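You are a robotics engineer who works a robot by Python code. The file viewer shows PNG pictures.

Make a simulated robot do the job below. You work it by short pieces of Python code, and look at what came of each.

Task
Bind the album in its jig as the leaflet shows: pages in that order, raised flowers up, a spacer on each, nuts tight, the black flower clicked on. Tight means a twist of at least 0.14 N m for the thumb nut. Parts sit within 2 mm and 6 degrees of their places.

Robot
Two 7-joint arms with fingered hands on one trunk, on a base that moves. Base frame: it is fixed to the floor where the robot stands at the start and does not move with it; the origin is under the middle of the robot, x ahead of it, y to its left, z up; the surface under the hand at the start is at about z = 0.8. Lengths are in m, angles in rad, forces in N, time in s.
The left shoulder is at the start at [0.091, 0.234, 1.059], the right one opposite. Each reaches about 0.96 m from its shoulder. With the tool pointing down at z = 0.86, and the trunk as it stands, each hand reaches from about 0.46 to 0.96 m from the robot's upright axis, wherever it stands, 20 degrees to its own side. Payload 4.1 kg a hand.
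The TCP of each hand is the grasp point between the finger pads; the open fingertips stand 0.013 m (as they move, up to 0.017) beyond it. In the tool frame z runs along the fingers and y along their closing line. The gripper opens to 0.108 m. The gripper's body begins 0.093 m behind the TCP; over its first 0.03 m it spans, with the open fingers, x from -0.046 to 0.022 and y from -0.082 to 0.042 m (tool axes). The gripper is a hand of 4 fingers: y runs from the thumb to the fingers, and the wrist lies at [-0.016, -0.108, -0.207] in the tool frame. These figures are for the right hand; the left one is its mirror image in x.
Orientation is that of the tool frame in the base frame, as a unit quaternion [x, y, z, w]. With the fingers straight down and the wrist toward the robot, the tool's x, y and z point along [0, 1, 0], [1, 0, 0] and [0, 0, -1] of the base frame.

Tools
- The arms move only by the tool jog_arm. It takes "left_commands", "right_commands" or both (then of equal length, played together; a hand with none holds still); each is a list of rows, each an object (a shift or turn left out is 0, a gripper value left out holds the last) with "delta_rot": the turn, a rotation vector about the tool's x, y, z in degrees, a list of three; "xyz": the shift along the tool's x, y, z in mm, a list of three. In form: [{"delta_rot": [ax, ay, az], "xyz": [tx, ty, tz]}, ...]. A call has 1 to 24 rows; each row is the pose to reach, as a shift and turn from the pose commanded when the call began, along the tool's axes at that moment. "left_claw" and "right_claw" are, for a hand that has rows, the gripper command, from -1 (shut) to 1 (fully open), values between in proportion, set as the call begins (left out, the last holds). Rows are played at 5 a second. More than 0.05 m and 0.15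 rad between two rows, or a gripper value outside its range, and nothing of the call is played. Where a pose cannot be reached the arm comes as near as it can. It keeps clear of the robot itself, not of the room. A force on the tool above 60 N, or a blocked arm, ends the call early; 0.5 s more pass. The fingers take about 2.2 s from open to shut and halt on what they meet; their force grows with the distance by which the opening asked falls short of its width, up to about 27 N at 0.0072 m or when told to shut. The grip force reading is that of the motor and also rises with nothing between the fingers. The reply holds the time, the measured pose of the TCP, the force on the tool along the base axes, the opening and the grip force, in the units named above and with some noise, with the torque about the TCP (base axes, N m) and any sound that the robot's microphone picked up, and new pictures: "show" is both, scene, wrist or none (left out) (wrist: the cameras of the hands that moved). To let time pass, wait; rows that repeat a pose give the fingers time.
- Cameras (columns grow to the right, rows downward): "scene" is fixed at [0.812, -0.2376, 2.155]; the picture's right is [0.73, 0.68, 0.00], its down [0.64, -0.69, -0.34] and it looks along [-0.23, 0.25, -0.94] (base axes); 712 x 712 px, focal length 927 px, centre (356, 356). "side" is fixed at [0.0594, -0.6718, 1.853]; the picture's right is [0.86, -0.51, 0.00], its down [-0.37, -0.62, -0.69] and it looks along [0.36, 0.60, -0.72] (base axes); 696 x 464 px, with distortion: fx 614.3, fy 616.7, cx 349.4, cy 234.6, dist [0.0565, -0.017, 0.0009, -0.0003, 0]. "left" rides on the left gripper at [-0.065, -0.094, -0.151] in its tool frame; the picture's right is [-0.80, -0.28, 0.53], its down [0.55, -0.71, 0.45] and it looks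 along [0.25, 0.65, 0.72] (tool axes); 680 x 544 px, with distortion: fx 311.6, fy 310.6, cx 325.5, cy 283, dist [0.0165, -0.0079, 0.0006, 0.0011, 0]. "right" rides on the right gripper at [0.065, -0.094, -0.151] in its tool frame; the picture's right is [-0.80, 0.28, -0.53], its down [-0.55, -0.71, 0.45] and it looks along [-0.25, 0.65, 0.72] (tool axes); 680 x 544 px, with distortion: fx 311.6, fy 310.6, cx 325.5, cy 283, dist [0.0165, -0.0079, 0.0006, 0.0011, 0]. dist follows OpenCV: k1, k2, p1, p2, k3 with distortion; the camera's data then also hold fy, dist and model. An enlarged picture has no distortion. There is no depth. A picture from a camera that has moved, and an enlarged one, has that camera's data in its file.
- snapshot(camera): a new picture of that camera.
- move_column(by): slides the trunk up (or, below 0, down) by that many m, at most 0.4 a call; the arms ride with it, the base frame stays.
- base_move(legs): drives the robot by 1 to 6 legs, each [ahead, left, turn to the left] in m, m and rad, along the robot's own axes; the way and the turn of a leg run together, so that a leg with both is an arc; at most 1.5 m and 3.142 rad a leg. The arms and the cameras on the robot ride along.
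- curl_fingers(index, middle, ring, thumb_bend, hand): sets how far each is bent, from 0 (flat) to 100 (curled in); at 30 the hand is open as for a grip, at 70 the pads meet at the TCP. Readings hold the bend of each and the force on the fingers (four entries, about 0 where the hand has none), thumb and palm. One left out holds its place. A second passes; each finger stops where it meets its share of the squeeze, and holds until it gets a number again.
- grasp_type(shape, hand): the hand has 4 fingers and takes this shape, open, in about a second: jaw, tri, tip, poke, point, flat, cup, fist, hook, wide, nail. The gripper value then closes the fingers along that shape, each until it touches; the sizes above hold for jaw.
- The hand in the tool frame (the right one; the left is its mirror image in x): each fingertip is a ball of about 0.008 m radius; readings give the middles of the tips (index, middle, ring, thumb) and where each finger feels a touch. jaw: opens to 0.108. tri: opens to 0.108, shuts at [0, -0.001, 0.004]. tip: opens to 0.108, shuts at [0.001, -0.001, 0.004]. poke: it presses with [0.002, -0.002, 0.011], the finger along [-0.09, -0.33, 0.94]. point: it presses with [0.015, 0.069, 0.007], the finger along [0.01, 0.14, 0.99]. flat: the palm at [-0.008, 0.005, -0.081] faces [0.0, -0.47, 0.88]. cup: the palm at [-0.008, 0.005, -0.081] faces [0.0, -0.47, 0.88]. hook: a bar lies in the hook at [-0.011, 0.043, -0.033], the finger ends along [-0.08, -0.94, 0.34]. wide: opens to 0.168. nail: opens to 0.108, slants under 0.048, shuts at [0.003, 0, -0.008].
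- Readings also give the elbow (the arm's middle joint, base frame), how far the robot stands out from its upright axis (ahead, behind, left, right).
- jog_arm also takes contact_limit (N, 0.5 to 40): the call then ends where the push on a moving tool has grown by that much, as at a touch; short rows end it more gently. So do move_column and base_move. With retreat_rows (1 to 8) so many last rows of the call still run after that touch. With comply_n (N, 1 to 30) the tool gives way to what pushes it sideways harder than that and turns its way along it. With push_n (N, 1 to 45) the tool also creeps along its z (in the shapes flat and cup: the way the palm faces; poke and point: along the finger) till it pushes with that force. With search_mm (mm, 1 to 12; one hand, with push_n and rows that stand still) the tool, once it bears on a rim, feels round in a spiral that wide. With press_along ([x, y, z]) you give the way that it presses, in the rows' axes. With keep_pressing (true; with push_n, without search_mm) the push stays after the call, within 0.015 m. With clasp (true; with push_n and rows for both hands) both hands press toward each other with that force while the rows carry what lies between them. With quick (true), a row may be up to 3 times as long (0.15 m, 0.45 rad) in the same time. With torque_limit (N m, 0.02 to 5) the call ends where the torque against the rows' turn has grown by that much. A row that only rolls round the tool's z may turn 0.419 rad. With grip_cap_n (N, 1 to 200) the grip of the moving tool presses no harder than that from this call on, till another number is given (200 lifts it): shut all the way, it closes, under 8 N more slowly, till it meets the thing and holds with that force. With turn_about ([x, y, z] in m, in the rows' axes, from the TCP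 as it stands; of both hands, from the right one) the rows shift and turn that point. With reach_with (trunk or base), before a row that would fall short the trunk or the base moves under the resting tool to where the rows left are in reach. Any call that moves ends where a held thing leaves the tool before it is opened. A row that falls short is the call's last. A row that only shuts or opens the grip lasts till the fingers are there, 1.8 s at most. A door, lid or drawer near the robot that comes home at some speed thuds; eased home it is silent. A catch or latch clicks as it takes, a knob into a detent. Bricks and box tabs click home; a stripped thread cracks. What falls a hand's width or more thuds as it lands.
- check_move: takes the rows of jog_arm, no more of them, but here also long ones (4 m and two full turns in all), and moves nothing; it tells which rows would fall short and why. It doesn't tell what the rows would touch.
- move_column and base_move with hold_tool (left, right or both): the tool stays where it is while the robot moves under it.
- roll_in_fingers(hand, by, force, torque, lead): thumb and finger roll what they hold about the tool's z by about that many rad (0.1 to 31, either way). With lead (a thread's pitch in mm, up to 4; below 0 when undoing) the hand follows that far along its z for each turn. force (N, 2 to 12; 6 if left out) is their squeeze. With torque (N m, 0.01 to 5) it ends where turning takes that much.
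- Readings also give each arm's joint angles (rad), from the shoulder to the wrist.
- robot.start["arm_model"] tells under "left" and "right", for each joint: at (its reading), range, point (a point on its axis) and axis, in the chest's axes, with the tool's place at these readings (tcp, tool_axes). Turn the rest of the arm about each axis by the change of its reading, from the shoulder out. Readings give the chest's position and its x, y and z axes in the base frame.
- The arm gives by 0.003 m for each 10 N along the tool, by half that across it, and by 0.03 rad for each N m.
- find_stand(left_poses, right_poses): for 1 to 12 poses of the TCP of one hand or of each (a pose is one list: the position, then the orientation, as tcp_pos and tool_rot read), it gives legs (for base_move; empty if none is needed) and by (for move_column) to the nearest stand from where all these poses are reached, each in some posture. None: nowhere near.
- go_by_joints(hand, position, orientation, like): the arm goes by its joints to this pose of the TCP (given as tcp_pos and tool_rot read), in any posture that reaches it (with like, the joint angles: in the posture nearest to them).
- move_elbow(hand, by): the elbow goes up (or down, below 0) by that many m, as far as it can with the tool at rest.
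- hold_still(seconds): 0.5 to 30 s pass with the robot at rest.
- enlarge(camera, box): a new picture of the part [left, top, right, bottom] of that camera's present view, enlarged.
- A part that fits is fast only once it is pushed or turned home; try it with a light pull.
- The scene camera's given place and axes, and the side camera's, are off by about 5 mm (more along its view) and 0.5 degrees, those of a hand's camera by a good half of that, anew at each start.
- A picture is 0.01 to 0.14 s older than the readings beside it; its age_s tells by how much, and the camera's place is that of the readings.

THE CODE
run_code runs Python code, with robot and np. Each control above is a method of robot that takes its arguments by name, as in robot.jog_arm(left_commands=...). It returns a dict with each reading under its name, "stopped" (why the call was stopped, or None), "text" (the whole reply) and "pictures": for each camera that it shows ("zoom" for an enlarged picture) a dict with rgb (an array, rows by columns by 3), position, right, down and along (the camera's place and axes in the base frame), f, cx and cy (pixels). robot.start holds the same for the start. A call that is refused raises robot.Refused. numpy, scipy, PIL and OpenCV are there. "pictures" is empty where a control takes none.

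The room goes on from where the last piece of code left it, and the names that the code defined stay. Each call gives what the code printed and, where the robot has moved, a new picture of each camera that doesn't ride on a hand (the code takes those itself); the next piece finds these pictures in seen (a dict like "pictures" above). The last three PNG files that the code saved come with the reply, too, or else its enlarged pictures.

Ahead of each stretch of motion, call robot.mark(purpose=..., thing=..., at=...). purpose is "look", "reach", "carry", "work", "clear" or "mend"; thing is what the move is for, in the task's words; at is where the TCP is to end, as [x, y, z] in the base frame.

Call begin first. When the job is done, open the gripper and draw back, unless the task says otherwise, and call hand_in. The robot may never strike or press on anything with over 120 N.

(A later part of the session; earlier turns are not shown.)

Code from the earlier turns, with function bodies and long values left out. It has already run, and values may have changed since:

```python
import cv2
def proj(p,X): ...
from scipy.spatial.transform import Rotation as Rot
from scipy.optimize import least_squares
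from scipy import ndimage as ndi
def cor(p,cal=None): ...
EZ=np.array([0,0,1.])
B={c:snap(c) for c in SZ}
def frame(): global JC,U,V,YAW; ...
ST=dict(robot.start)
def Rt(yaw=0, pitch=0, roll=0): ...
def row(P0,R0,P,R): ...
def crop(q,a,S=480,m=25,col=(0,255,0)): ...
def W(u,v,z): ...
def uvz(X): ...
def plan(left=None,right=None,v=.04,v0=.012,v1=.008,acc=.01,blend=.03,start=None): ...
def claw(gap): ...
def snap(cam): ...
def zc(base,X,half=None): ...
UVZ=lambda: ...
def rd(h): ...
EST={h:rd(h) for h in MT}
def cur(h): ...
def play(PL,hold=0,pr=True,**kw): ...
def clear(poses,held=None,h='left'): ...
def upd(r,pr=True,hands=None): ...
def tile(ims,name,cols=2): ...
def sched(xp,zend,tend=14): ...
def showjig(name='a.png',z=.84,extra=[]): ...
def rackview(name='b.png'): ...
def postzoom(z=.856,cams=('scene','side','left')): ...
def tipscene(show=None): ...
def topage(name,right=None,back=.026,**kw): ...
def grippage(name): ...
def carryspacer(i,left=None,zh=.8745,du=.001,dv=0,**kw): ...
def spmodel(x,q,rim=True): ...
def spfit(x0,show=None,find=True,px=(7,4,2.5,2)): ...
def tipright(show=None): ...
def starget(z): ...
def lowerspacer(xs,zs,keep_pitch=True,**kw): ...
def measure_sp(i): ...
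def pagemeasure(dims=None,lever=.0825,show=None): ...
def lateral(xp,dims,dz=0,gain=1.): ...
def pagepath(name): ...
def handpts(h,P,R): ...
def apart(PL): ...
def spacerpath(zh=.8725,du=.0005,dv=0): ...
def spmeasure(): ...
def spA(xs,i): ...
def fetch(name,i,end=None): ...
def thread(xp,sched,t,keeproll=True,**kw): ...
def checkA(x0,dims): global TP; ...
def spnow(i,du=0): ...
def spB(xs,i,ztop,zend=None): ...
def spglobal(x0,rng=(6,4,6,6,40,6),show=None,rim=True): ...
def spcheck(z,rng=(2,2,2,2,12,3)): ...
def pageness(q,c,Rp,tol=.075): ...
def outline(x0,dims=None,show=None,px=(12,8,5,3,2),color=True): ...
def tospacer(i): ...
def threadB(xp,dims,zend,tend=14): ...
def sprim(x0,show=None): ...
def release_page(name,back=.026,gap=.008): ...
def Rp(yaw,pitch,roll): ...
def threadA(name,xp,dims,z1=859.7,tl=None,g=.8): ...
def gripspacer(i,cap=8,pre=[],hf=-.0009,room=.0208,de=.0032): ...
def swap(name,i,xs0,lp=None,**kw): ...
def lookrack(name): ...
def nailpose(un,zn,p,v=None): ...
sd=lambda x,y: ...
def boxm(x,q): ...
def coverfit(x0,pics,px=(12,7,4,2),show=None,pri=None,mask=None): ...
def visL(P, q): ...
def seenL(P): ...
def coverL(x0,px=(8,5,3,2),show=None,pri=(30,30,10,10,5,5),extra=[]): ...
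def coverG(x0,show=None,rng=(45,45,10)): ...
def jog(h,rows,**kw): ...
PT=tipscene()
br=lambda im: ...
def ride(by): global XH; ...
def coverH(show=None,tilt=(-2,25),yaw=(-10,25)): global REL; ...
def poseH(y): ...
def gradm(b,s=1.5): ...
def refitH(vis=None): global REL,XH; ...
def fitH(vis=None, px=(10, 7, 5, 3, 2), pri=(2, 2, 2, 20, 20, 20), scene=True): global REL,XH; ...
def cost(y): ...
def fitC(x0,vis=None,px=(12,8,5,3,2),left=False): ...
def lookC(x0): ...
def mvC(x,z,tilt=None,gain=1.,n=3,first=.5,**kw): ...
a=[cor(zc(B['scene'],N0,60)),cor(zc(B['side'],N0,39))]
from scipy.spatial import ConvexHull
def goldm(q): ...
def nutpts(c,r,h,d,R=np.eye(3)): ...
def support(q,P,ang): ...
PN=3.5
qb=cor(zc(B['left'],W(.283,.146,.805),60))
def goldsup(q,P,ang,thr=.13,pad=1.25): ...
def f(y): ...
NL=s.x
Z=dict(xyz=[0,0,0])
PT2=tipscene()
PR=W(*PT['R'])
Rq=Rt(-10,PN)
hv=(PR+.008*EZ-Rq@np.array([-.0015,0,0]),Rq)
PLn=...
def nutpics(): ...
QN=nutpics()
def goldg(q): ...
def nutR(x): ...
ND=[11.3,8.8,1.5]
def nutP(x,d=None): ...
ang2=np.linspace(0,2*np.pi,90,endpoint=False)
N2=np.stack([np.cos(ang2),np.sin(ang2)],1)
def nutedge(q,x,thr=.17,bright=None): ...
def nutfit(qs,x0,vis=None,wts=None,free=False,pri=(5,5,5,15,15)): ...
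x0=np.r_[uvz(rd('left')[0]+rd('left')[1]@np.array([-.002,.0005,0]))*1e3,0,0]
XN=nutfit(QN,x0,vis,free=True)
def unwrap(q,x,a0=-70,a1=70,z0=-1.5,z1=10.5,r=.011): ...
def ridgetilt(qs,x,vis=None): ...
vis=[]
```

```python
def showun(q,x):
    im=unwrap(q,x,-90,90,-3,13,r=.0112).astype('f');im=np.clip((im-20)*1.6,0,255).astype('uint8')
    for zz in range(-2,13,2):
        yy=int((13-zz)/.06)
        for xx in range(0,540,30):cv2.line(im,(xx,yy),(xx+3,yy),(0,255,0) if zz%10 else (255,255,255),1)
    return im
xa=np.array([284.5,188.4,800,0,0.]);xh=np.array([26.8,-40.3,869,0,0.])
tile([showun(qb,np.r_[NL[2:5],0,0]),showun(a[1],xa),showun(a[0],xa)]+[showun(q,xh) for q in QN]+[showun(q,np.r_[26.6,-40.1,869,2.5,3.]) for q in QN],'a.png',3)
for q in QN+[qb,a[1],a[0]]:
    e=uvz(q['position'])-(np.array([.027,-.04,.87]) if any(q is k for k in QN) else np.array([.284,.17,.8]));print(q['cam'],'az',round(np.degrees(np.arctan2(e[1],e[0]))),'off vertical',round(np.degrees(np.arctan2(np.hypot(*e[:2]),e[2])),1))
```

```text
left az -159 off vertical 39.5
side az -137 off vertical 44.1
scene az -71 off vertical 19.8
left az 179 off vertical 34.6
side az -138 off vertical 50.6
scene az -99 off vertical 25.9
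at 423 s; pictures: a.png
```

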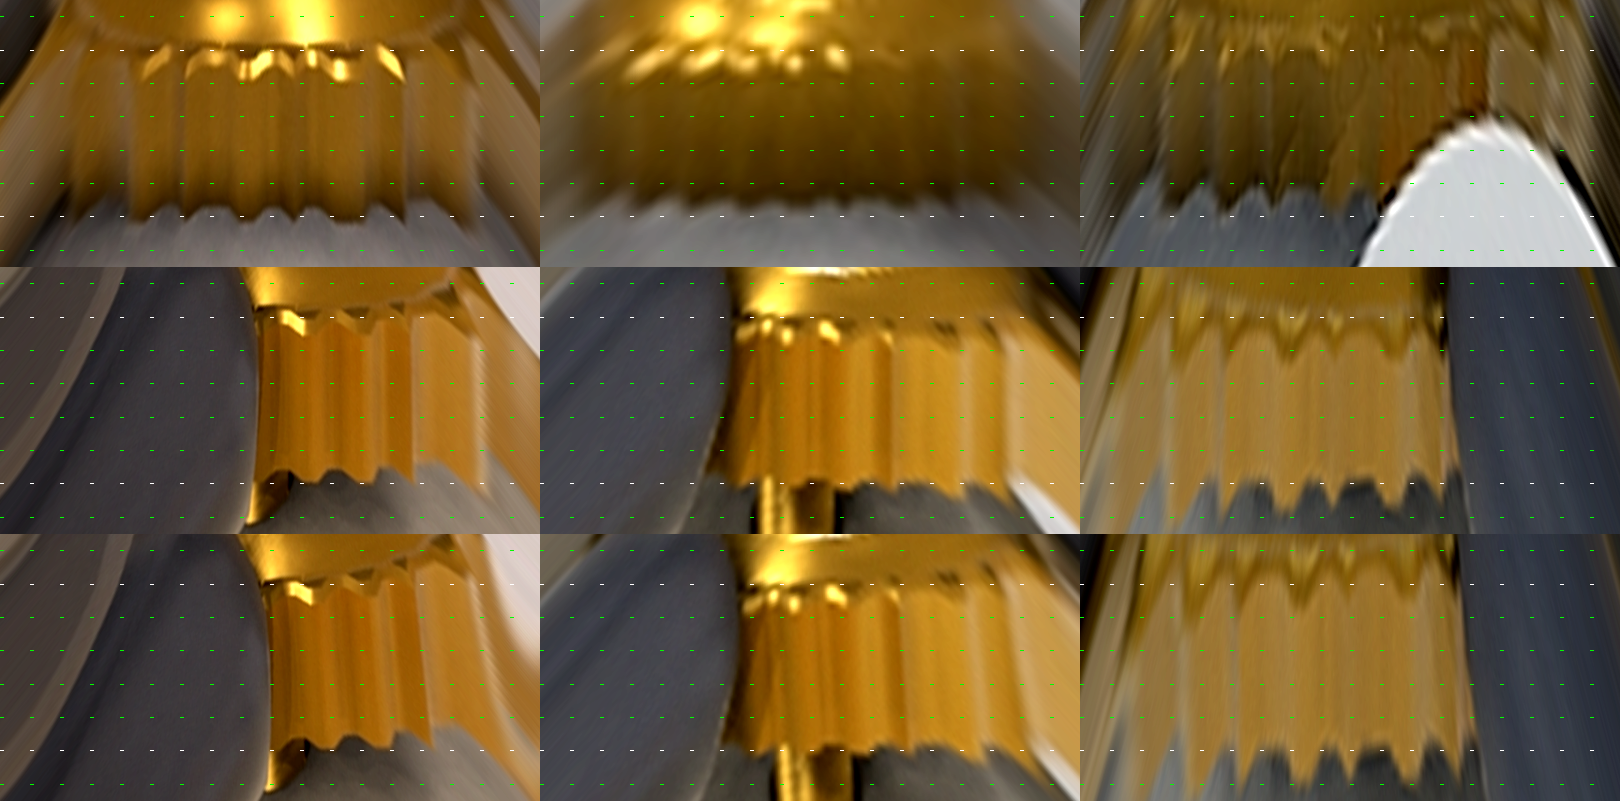

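```python
ND=[11.15,8.6,1.5]
def nutpos(qs,x0,vis=None):
    return nutfit(qs,x0,vis,pri=(5,5,5,.05,.05))
xh=np.array([26.8,-40.3,869.2,1.5,-1.3]);x1=nutpos(QN[1:],xh);x2=nutpos(QN,xh)
tipR=(PT['R']+PT2['R'])/2*1e3
P0,R0_=cur('left');d=(tipR[0]-26.8)*U+(tipR[1]+40.3)*V
r=play({'left':[(P0+d*1e-3-.002*EZ,R0_),(P0+d*1e-3-.0045*EZ,R0_),(P0+d*1e-3-.0058*EZ,R0_)]});print(ST.get('left_touch'))
QN=nutpics();xh=np.array([tipR[0],tipR[1],863.4,1.5,-1.3]);vis=[];x1=nutpos(QN[1:],xh);x2=nutpos(QN,xh,vis);print('tip',tipR)
tile([cv2.resize(v,(540,540)) for v in vis],'b.png',3);tile([showun(q,xh) for q in QN],'a.png',3)
```

```text
nut [ 26.69 -40.59 868.73   1.5    2.17] [10.96  8.6   1.5 ] 0.081
  nut [ 26.7  -40.5  868.75   1.49   2.39] [10.96  8.6   1.5 ] 0.102
t 424.1 stopped: None {}
  left [ 26.4 -37.4 865. ] ypr [-9.7  3.4 -0. ] F [0.4 0.5 0. ] gap 0.0178 grip 5.9 [3.8, 0.1, 0.0, 0.0, 3.9] q [ 0.72  0.39 -0.72  1.96  0.24 -1.71  0.96]
[[-0.003, 0.0114, -0.0072], None, None, [-0.001, -0.0098, -0.0074]]
  nut [ 26.61 -40.25 863.72   1.5    1.27] [10.98  8.6   1.5 ] 0.071
  nut [ 26.57 -39.86 863.43   1.5    2.51] [10.96  8.6   1.5 ] 0.103
tip [ 25.8837 -39.6712 862.5   ]
at 424 s; pictures: scene, side, b.png, a.png
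```

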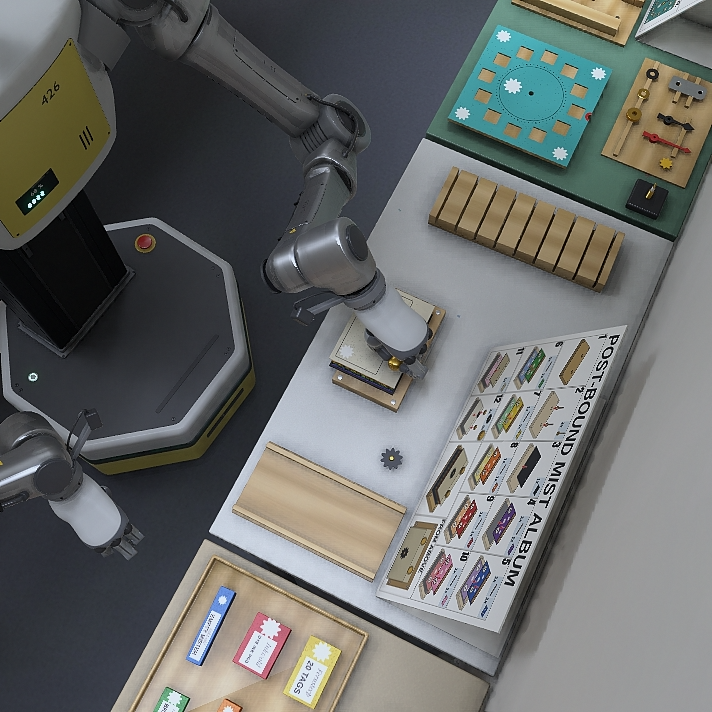

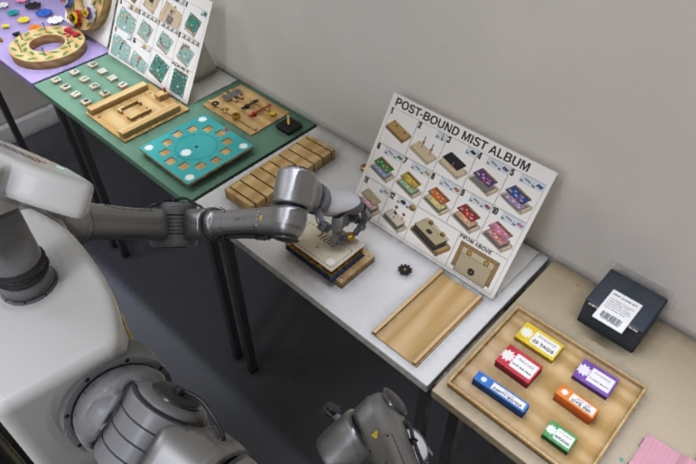

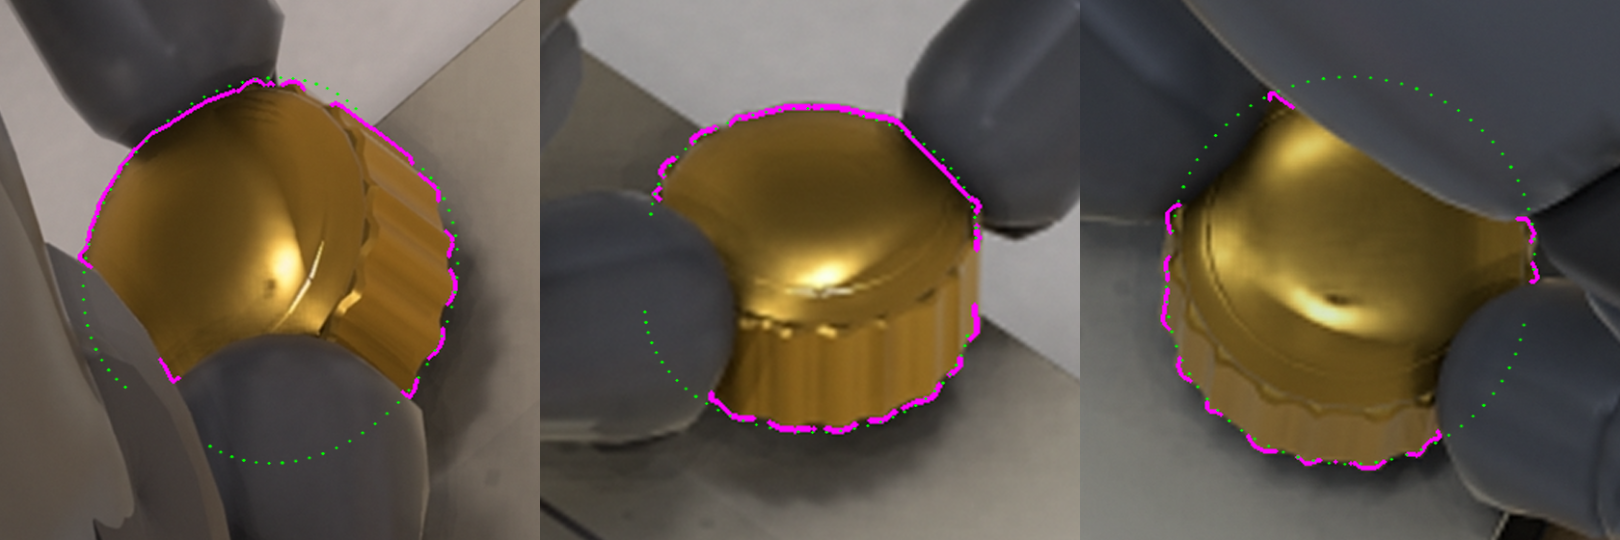

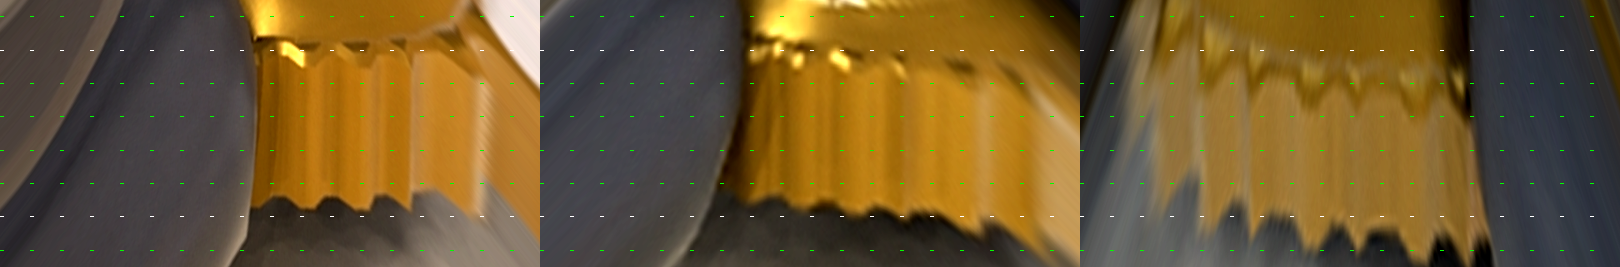

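```python
robot.mark(purpose='work',thing='thumb nut',at=[float(x) for x in W(.026,-.0396,.8555)])
P0,R0_=cur('left');d=(-.7*U+.45*V)*1e-3
r=play({'left':[(P0+d-z*1e-3*EZ,R0_) for z in(0,1.2,2.4,3.4)]},contact_limit=2.5);print(ST.get('left_touch'))
QN=nutpics();xh=np.array([tipR[0],tipR[1],861,1.5,0]);vis=[];x1=nutpos(QN[1:],xh);x2=nutpos(QN,xh,vis);print('tip',tipR)
tile([cv2.resize(v,(540,540)) for v in vis],'b.png',3);tile([showun(q,np.r_[x1[:3],0,0]) for q in QN],'a.png',3)
```

```text
t 425.3 stopped: None {}
  left [ 26.2 -37.3 861.2] ypr [-9.7  3.4 -0. ] F [-0.5 -0.4 -1. ] gap 0.0178 grip 5.5 [3.8, 0.1, 0.0, 0.0, 3.9] q [ 0.71  0.39 -0.72  1.96  0.24 -1.7   0.96]
[[-0.0027, 0.0113, -0.007], None, None, [-0.0013, -0.0102, -0.0082]]
  nut [ 26.12 -39.77 860.62   1.49   0.01] [11.01  8.6   1.5 ] 0.074
  nut [ 26.03 -39.54 860.16   1.5    1.23] [10.98  8.6   1.5 ] 0.106
tip [ 25.8837 -39.6712 862.5   ]
at 425 s; pictures: scene, side, b.png, a.png
```

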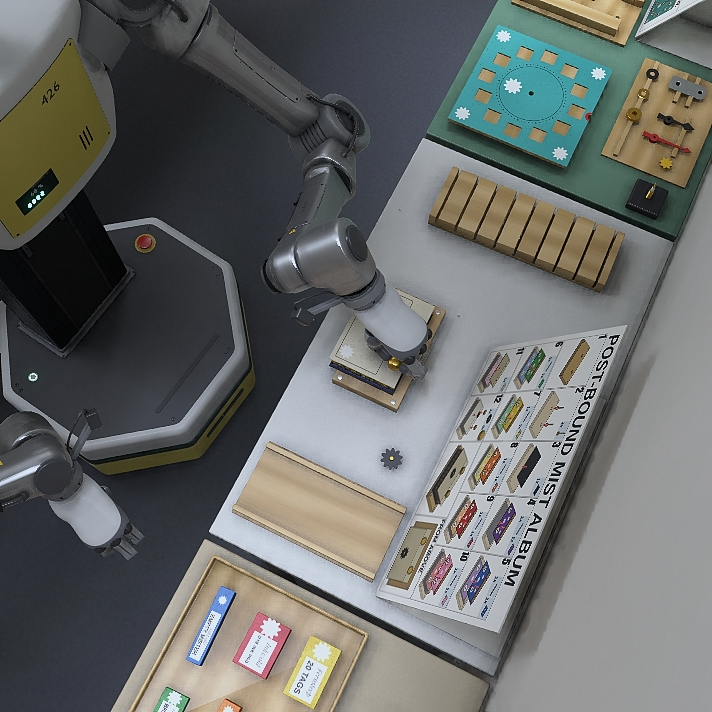

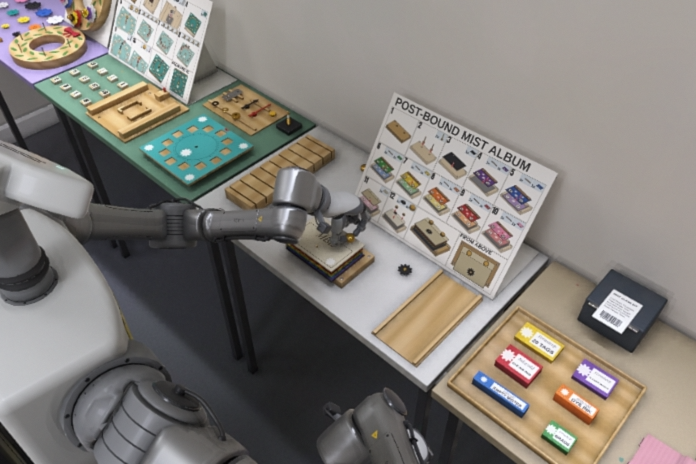

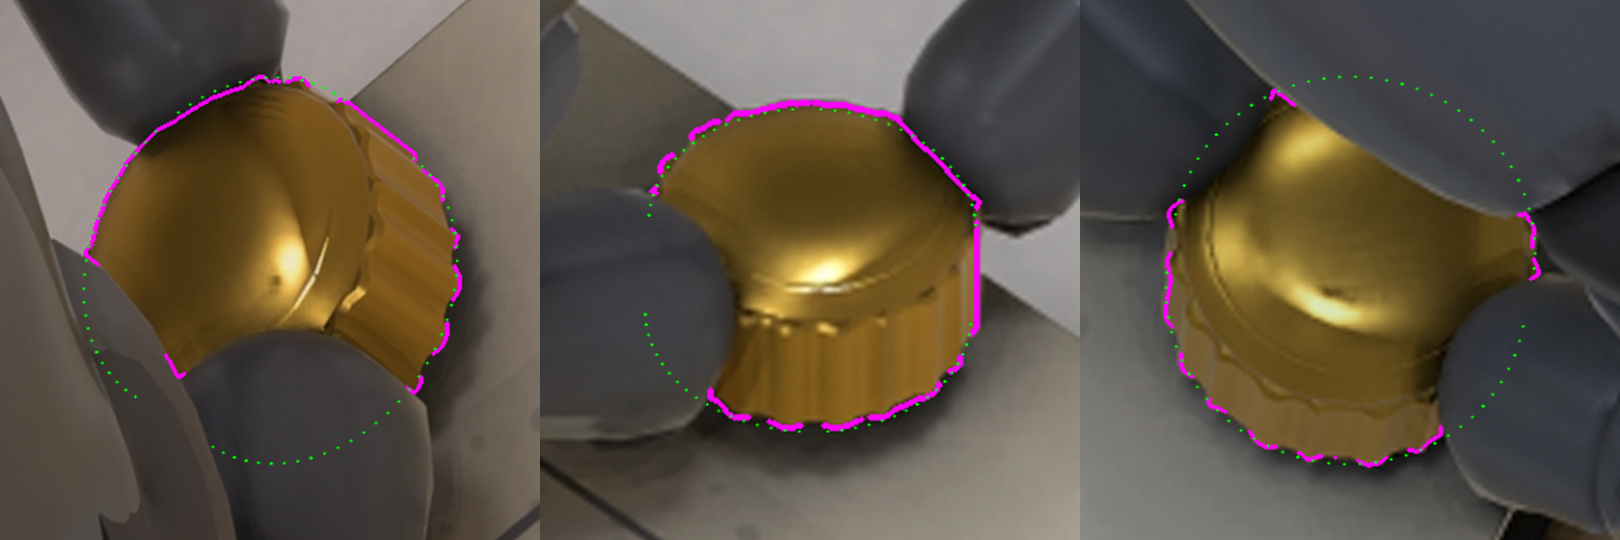

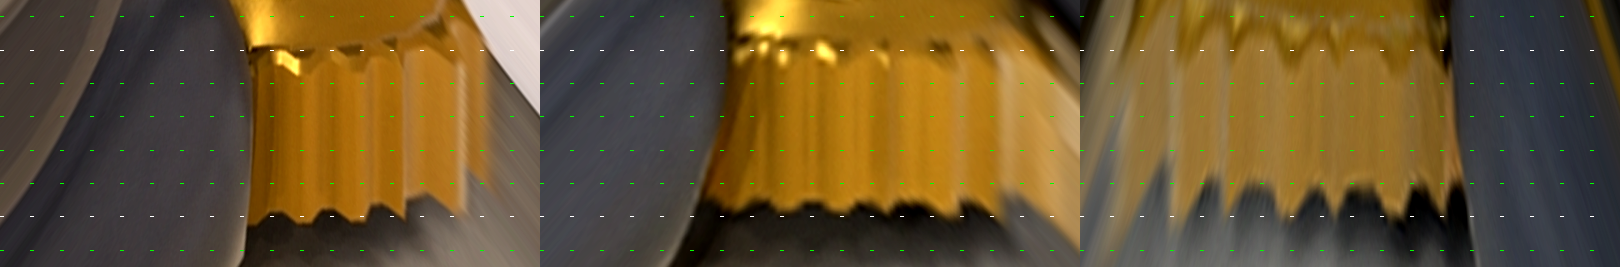

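```python
P0,R0_=cur('left');dn=(R0_.T@-EZ).tolist()
r=jog('left',[Z]*3,push_n=2.5,press_along=dn)
def nutlook(tip,z,show=True):
    global QN
    QN=nutpics();xh=np.array([tip[0],tip[1],z,0,0]);vis=[];x1=nutpos(QN[1:],xh);x2=nutpos(QN,xh,vis)
    if show:tile([cv2.resize(v,(540,540)) for v in vis]+[cv2.resize(showun(q,np.r_[x1[:3],0,0]),(540,270)) for q in QN],'b.png',3)
    return x1
x1=nutlook(tipR,859.5)
```

```text
t 426.3 stopped: None {'left_mean force': [-0.18, -0.09, -0.15]}
  left [ 26.4 -36.8 858.2] ypr [-9.7  3.5  0. ] F [-0.1  0.5 -0.5] gap 0.0179 grip 6.2 [4.0, 0.0, 0.0, 0.1, 3.9] q [ 0.7   0.39 -0.72  1.95  0.23 -1.7   0.96]
  tips [-0.0036, 0.0183, -0.0081] [-0.0011, -0.0157, -0.0087] [[-0.0034, 0.011, -0.0069], None, None, [-0.0005, -0.01, -0.0073]]
  nut [ 26.15 -39.6  857.47  -0.     0.01] [11.03  8.6   1.5 ] 0.072
  nut [ 26.03 -39.29 856.94   0.     0.  ] [11.01  8.6   1.5 ] 0.107
at 426 s; pictures: scene, side, b.png
```

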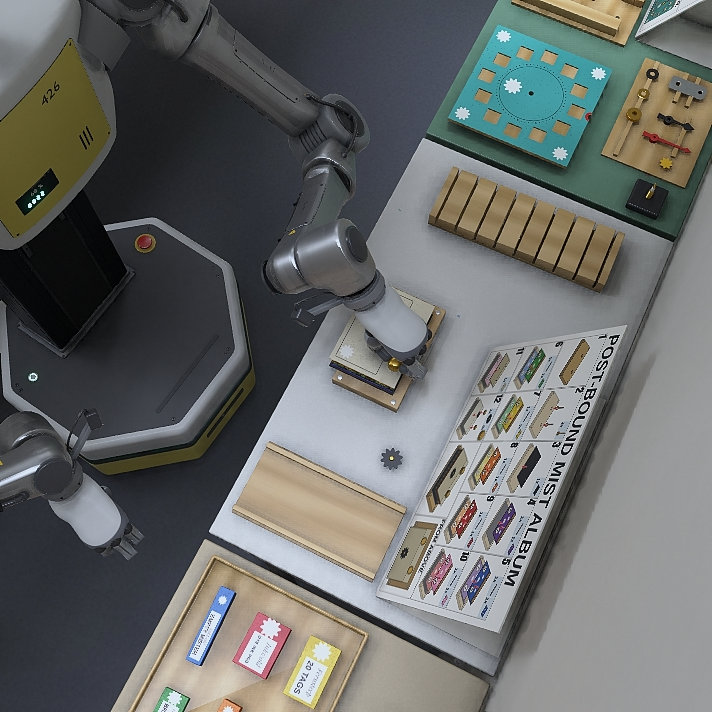

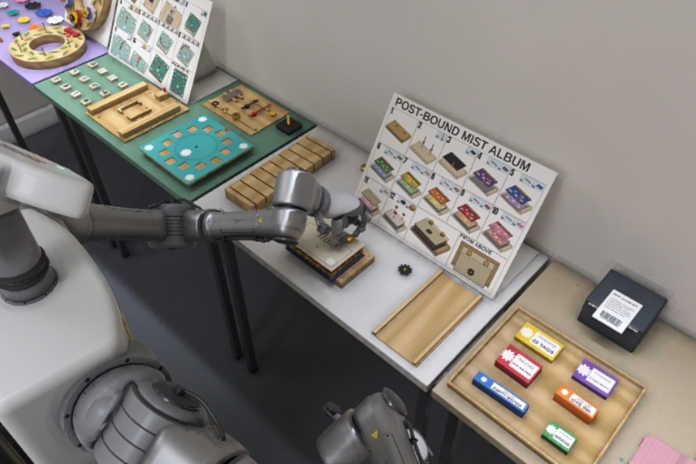

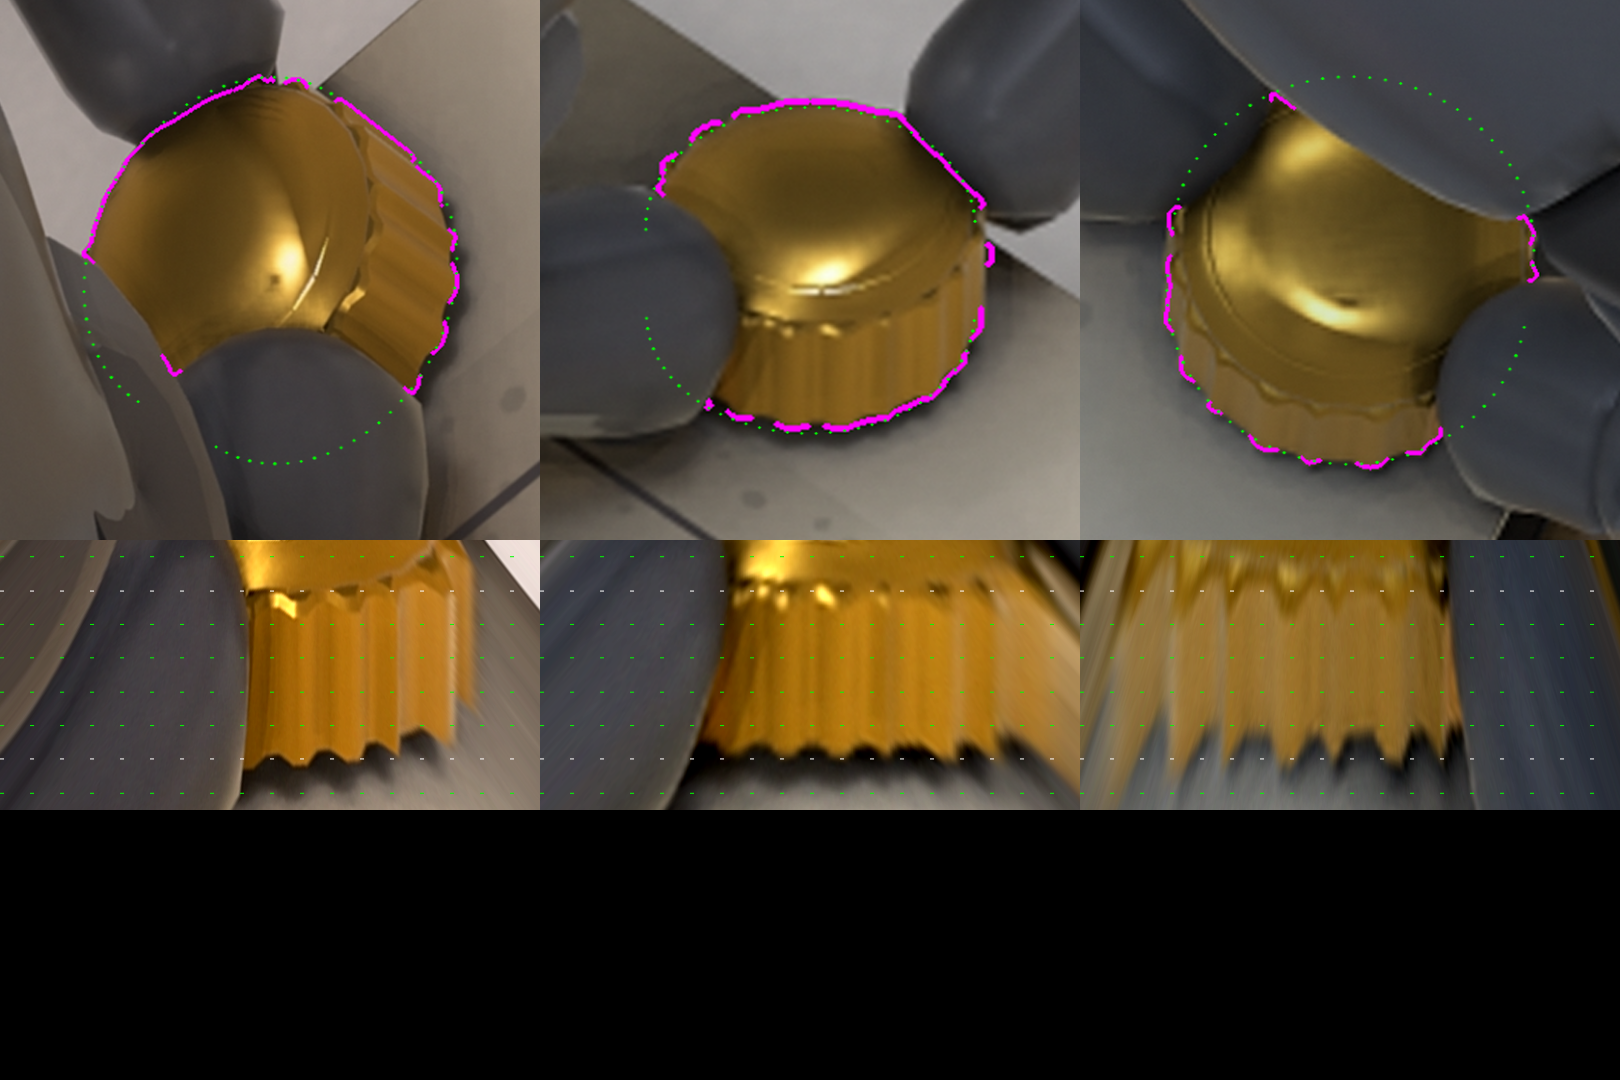

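```python
r=jog('left',[Z]*3,push_n=2.,press_along=dn);print(r['text'][-600:])
x1=nutlook(tipR,856.8)
```

```text
t 427.0 stopped: None {'left_mean force': [-0.29, 0.02, 1.18]}
  left [ 26.2 -38.  857.9] ypr [-9.7  3.5  0. ] F [-0.3 -0.1  1.9] gap 0.018 grip 6.0 [4.3, 0.1, 0.1, 0.0, 4.6] q [ 0.7   0.39 -0.72  1.95  0.23 -1.69  0.96]
  tips [-0.0036, 0.0183, -0.0081] [-0.0011, -0.0157, -0.0087] [[-0.0027, 0.0116, -0.0085], None, None, [-0.0014, -0.0102, -0.0083]]
orces: [0.0, 0.0, 0.0, 0.0, 0.0, 0.1]
right_fingertips: [[0.01, 0.0182, 0.0044], [-0.0094, 0.0194, 0.0047], [-0.0279, -0.0076, -0.0595], [-0.0009, -0.0201, 0.0024]]
right_joint angles: [0.642, 1.422, -1.145, 2.342, -2.7, 1.225, -1.487]
right_elbow: [0.2084, -0.5862, 1.109]
left joints allow a turn about the tool's z of: [4.189, -0.524]
trunk travel left (down, up): [-0.65, 0.29]
robot x, y, heading: [-0.0805, -0.0251, 0.148]
stands out: [0.706, 0.289, 0.407, 0.673]
chest position: [-0.0817, -0.027, 1.1432]
chest axes: [[0.9893, 0.146, -0.0032], [-0.146, 0.9893, 0.0013], [0.0034, -0.0008, 1.0]]
  nut [ 26.03 -39.73 857.31  -0.01   0.01] [11.05  8.6   1.5 ] 0.082
  nut [ 25.98 -39.81 857.23  -0.     0.01] [11.04  8.6   1.5 ] 0.119
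at 427 s; pictures: scene, side, b.png
```

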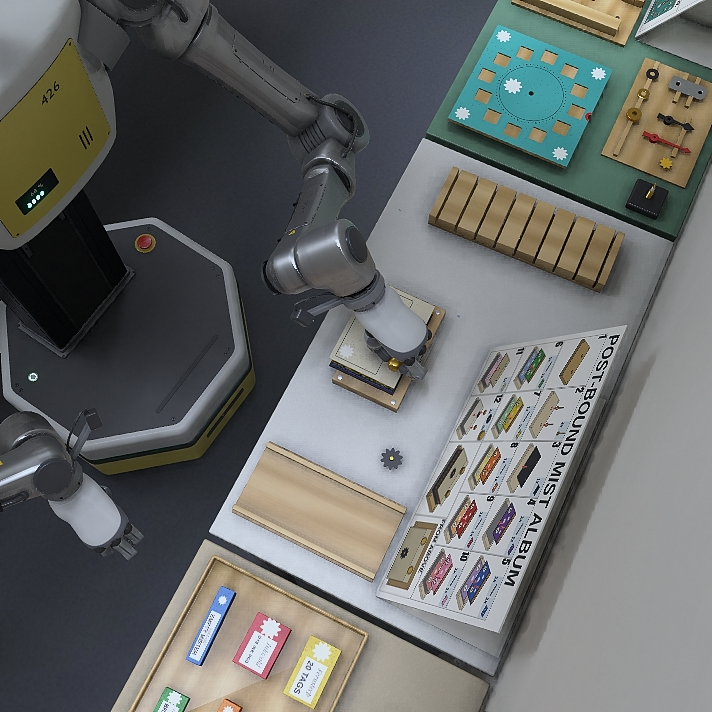

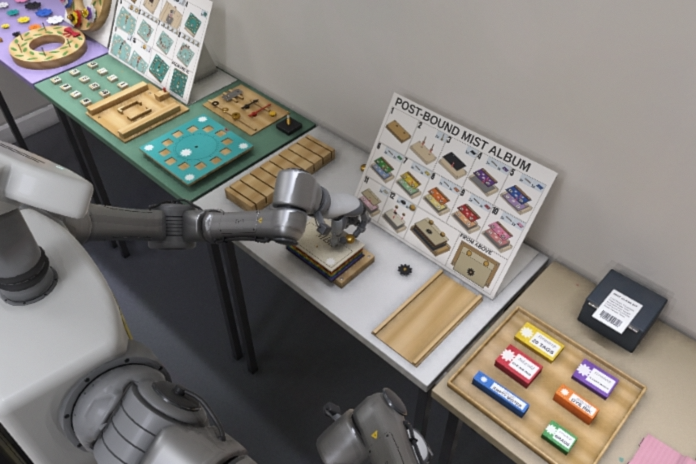

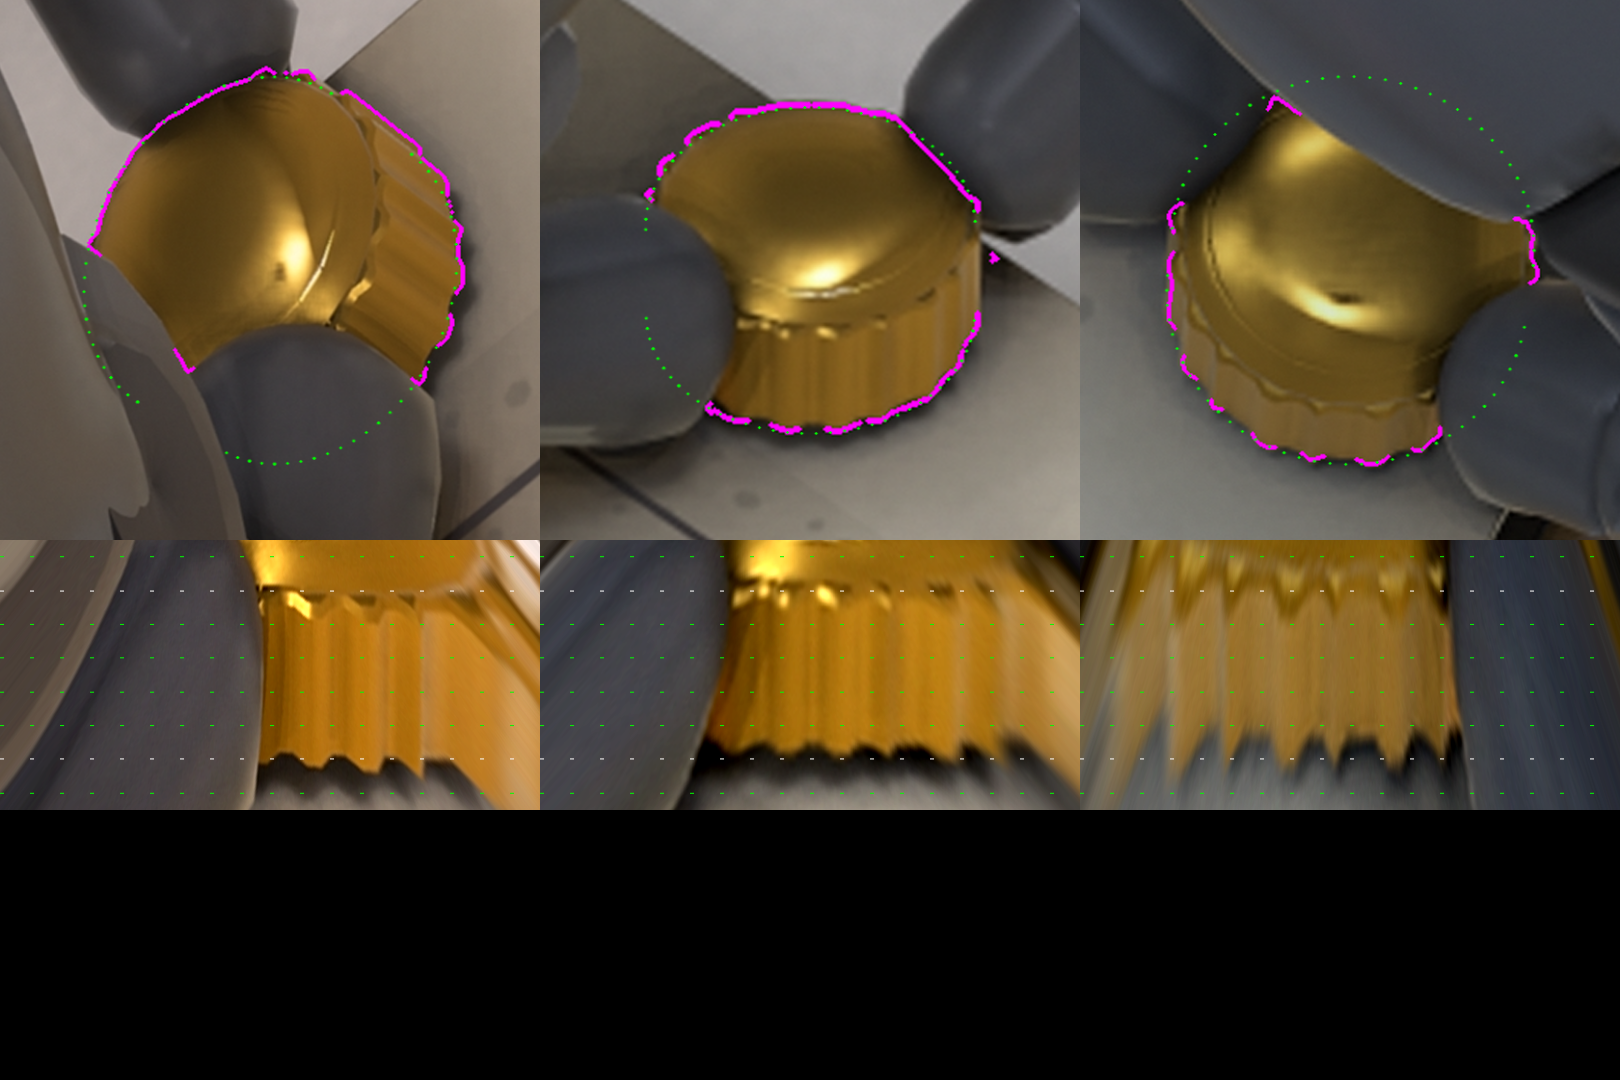

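```python
def roll(**kw):
    r=robot.roll_in_fingers(hand='left',**kw);upd(r,True,['left']);EST['left']=rd('left')
    print([l for l in r['text'].split('\n') if not l.startswith(('left_','right_','trunk','robot x','stands','chest','t:'))],ST['left_fingertips'][0],ST['left_fingertips'][3],ST.get('left_touch'),ST['left_moment']);return r
r=roll(by=6.3,lead=.8,force=6,torque=.18)
x1=nutlook(tipR,856.6)
```

```text
t 447.4 stopped: None {'left_mean force': [-0.02, -0.26, 0.05], 'fingers rolled': 6.301, 'strokes': 3}
  left [ 26.2 -37.8 857.6] ypr [169.3  -3.7  -0.1] F [0.1 0.6 0.4] gap 0.026 grip 0.0 [0.0, 0.0, 0.0, 0.0, 0.0] q [ 1.32  0.4  -1.04  1.12  1.77 -2.01 -2.15]
['fingers rolled: 6.301', 'strokes: 3'] [-0.0018, 0.0223, -0.0066] [-0.0001, -0.0211, -0.009] None [-0.03, 0.03, -0.01]
  nut [ 25.43 -39.54 856.7   -0.    -0.  ] [11.15  8.6   1.5 ] 0.103
  nut [ 25.55 -39.16 856.23  -0.    -0.  ] [11.34  8.6   1.5 ] 0.1
at 447 s; pictures: scene, side, b.png
```

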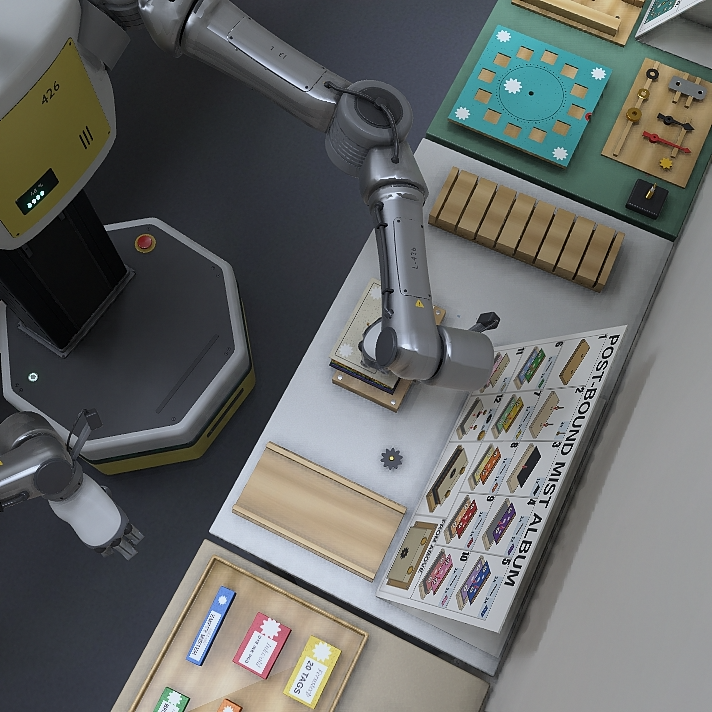

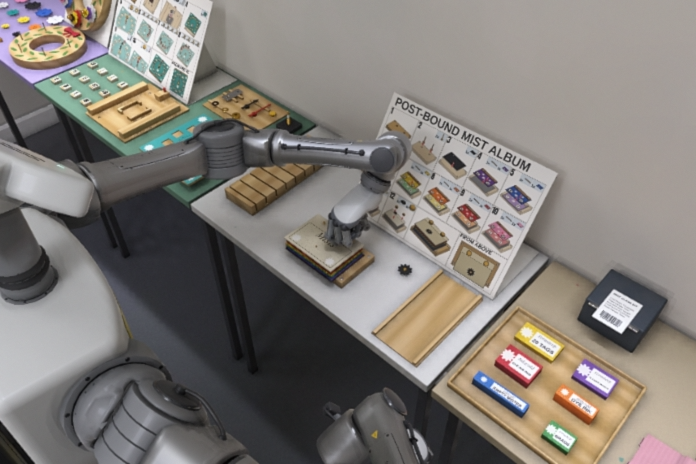

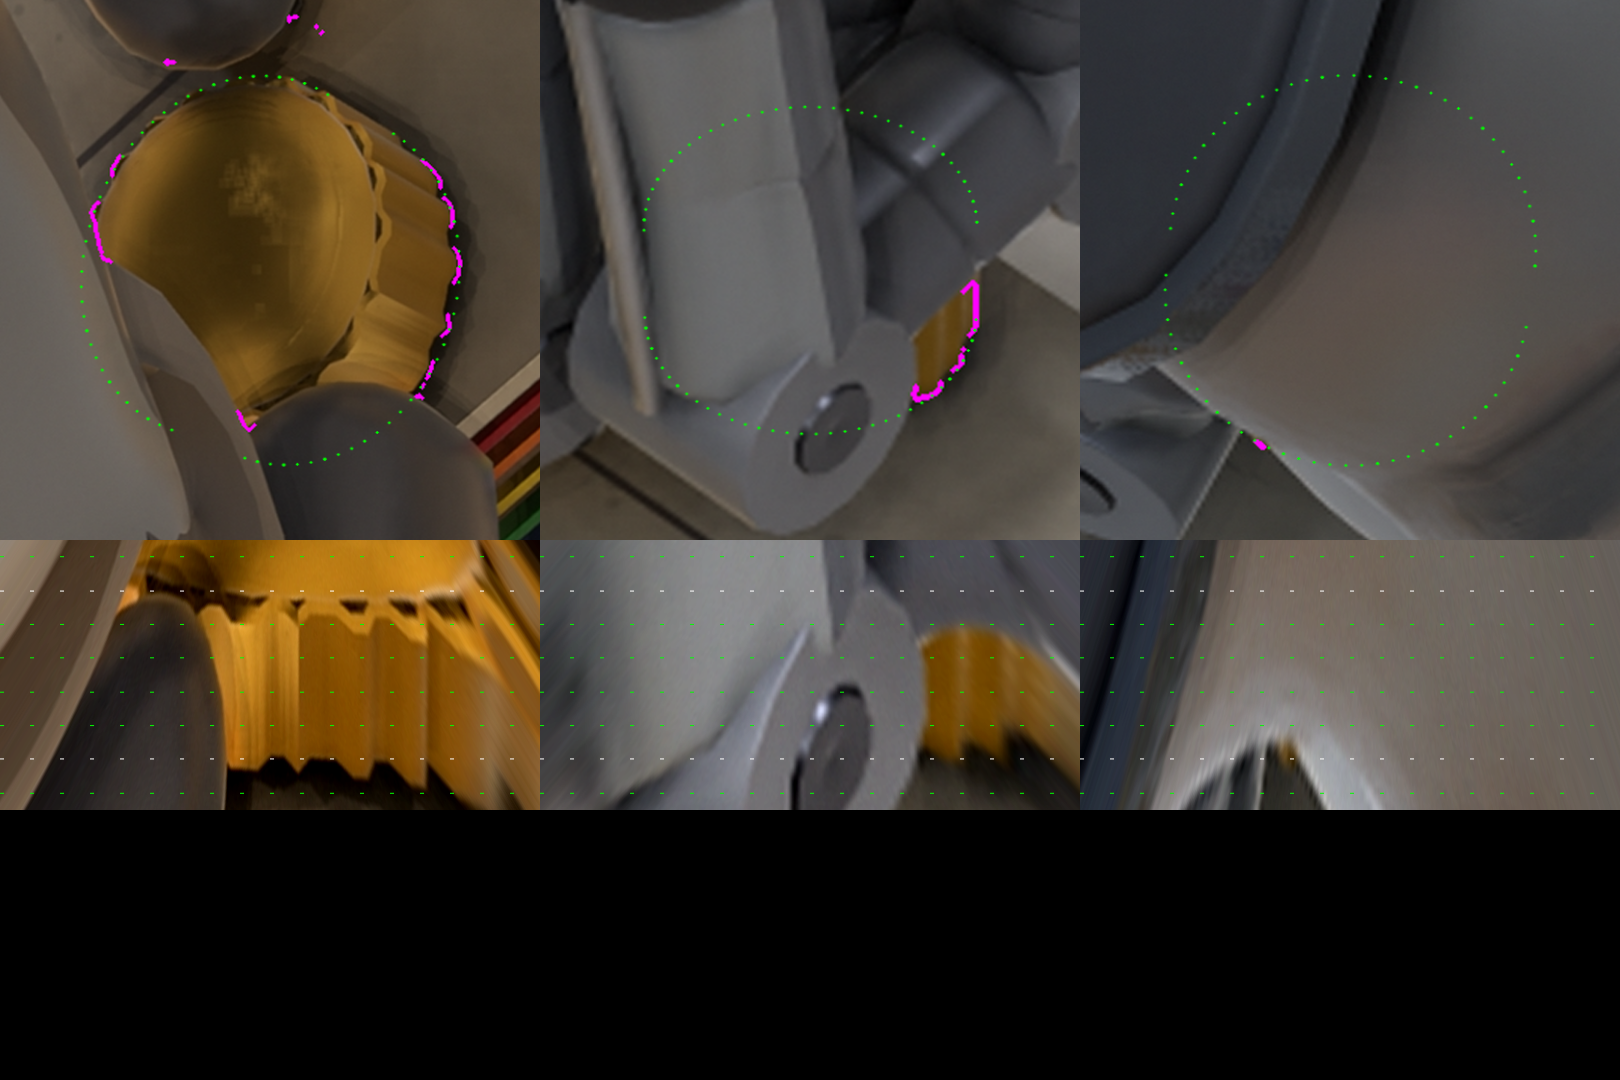

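```python
print(ST.get("left joints allow a turn about the tool's z of"),'elbow',np.round(uvz(np.array(ST['left_elbow'])),3))
def yawof(R):
    y=R[:,1];return np.degrees(np.arctan2(y@V,y@U))
def swing(y0,y1,P1,n=None,lev=5):
    # turn about the vertical from yaw y0 to y1 (deg), levelling and centring in the first rows
    P0,R0=cur('left');n=n or int(np.ceil(abs(y1-y0)/8.))+1
    D=Rot.from_matrix(Rt(y0).T@R0).as_rotvec();f=np.r_[.5,np.ones(n-2),.5].cumsum();f/=f[-1]
    return [(P0+(P1-P0)*min(1,(i+1)/lev),Rt(y0+(y1-y0)*s)@Rot.from_rotvec(D*(1-min(1,(i+1)/lev))).as_matrix()) for i,s in enumerate(f)]
y0=yawof(cur('left')[1]);y0=y0-360 if y0>60 else y0;print(y0)
S_=swing(y0,-10,W(tipR[0]*1e-3,tipR[1]*1e-3,.8573),n=24)
print(robot.check_move(left_commands=[row(*cur('left'),*p) for p in S_])['text'][:100],clear(S_))
r=play({'left':S_},left_claw=claw(.028));print(ST.get('left_touch'),ST['left_fingertips'],'elbow',np.round(uvz(np.array(ST['left_elbow'])),3))
x1=nutlook(tipR,856.6)
```

```text
[4.189, -0.524] elbow [-0.128  0.176  1.086]
-190.73253318496117
left hand would fall short: row 24 (row 24: joint 6, 7 at its end (1 is at the shoulder); short by 0 {}
t 452.7 stopped: None {}
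  left [ 24.9 -39.1 858. ] ypr [-9.8 -0.4 -0.6] F [ 0.4  0.5 -0.1] gap 0.0276 grip 0.1 [0.1, 0.1, 0.0, 0.0, 0.0] q [ 1.02  0.71 -1.15  1.99  0.59 -1.49  1.39]
None [[-0.0007, 0.0217, -0.0065], [0.0086, -0.0044, -0.0509], [0.027, -0.0071, -0.0605], [0.0, -0.0223, -0.0089]] elbow [-0.169  0.326  1.024]
  nut [ 25.14 -39.48 856.67   0.    -0.  ] [11.13  8.6   1.5 ] 0.063
  nut [ 25.08 -39.55 856.6    0.01  -0.  ] [11.14  8.6   1.5 ] 0.091
at 453 s; pictures: scene, side, b.png
```

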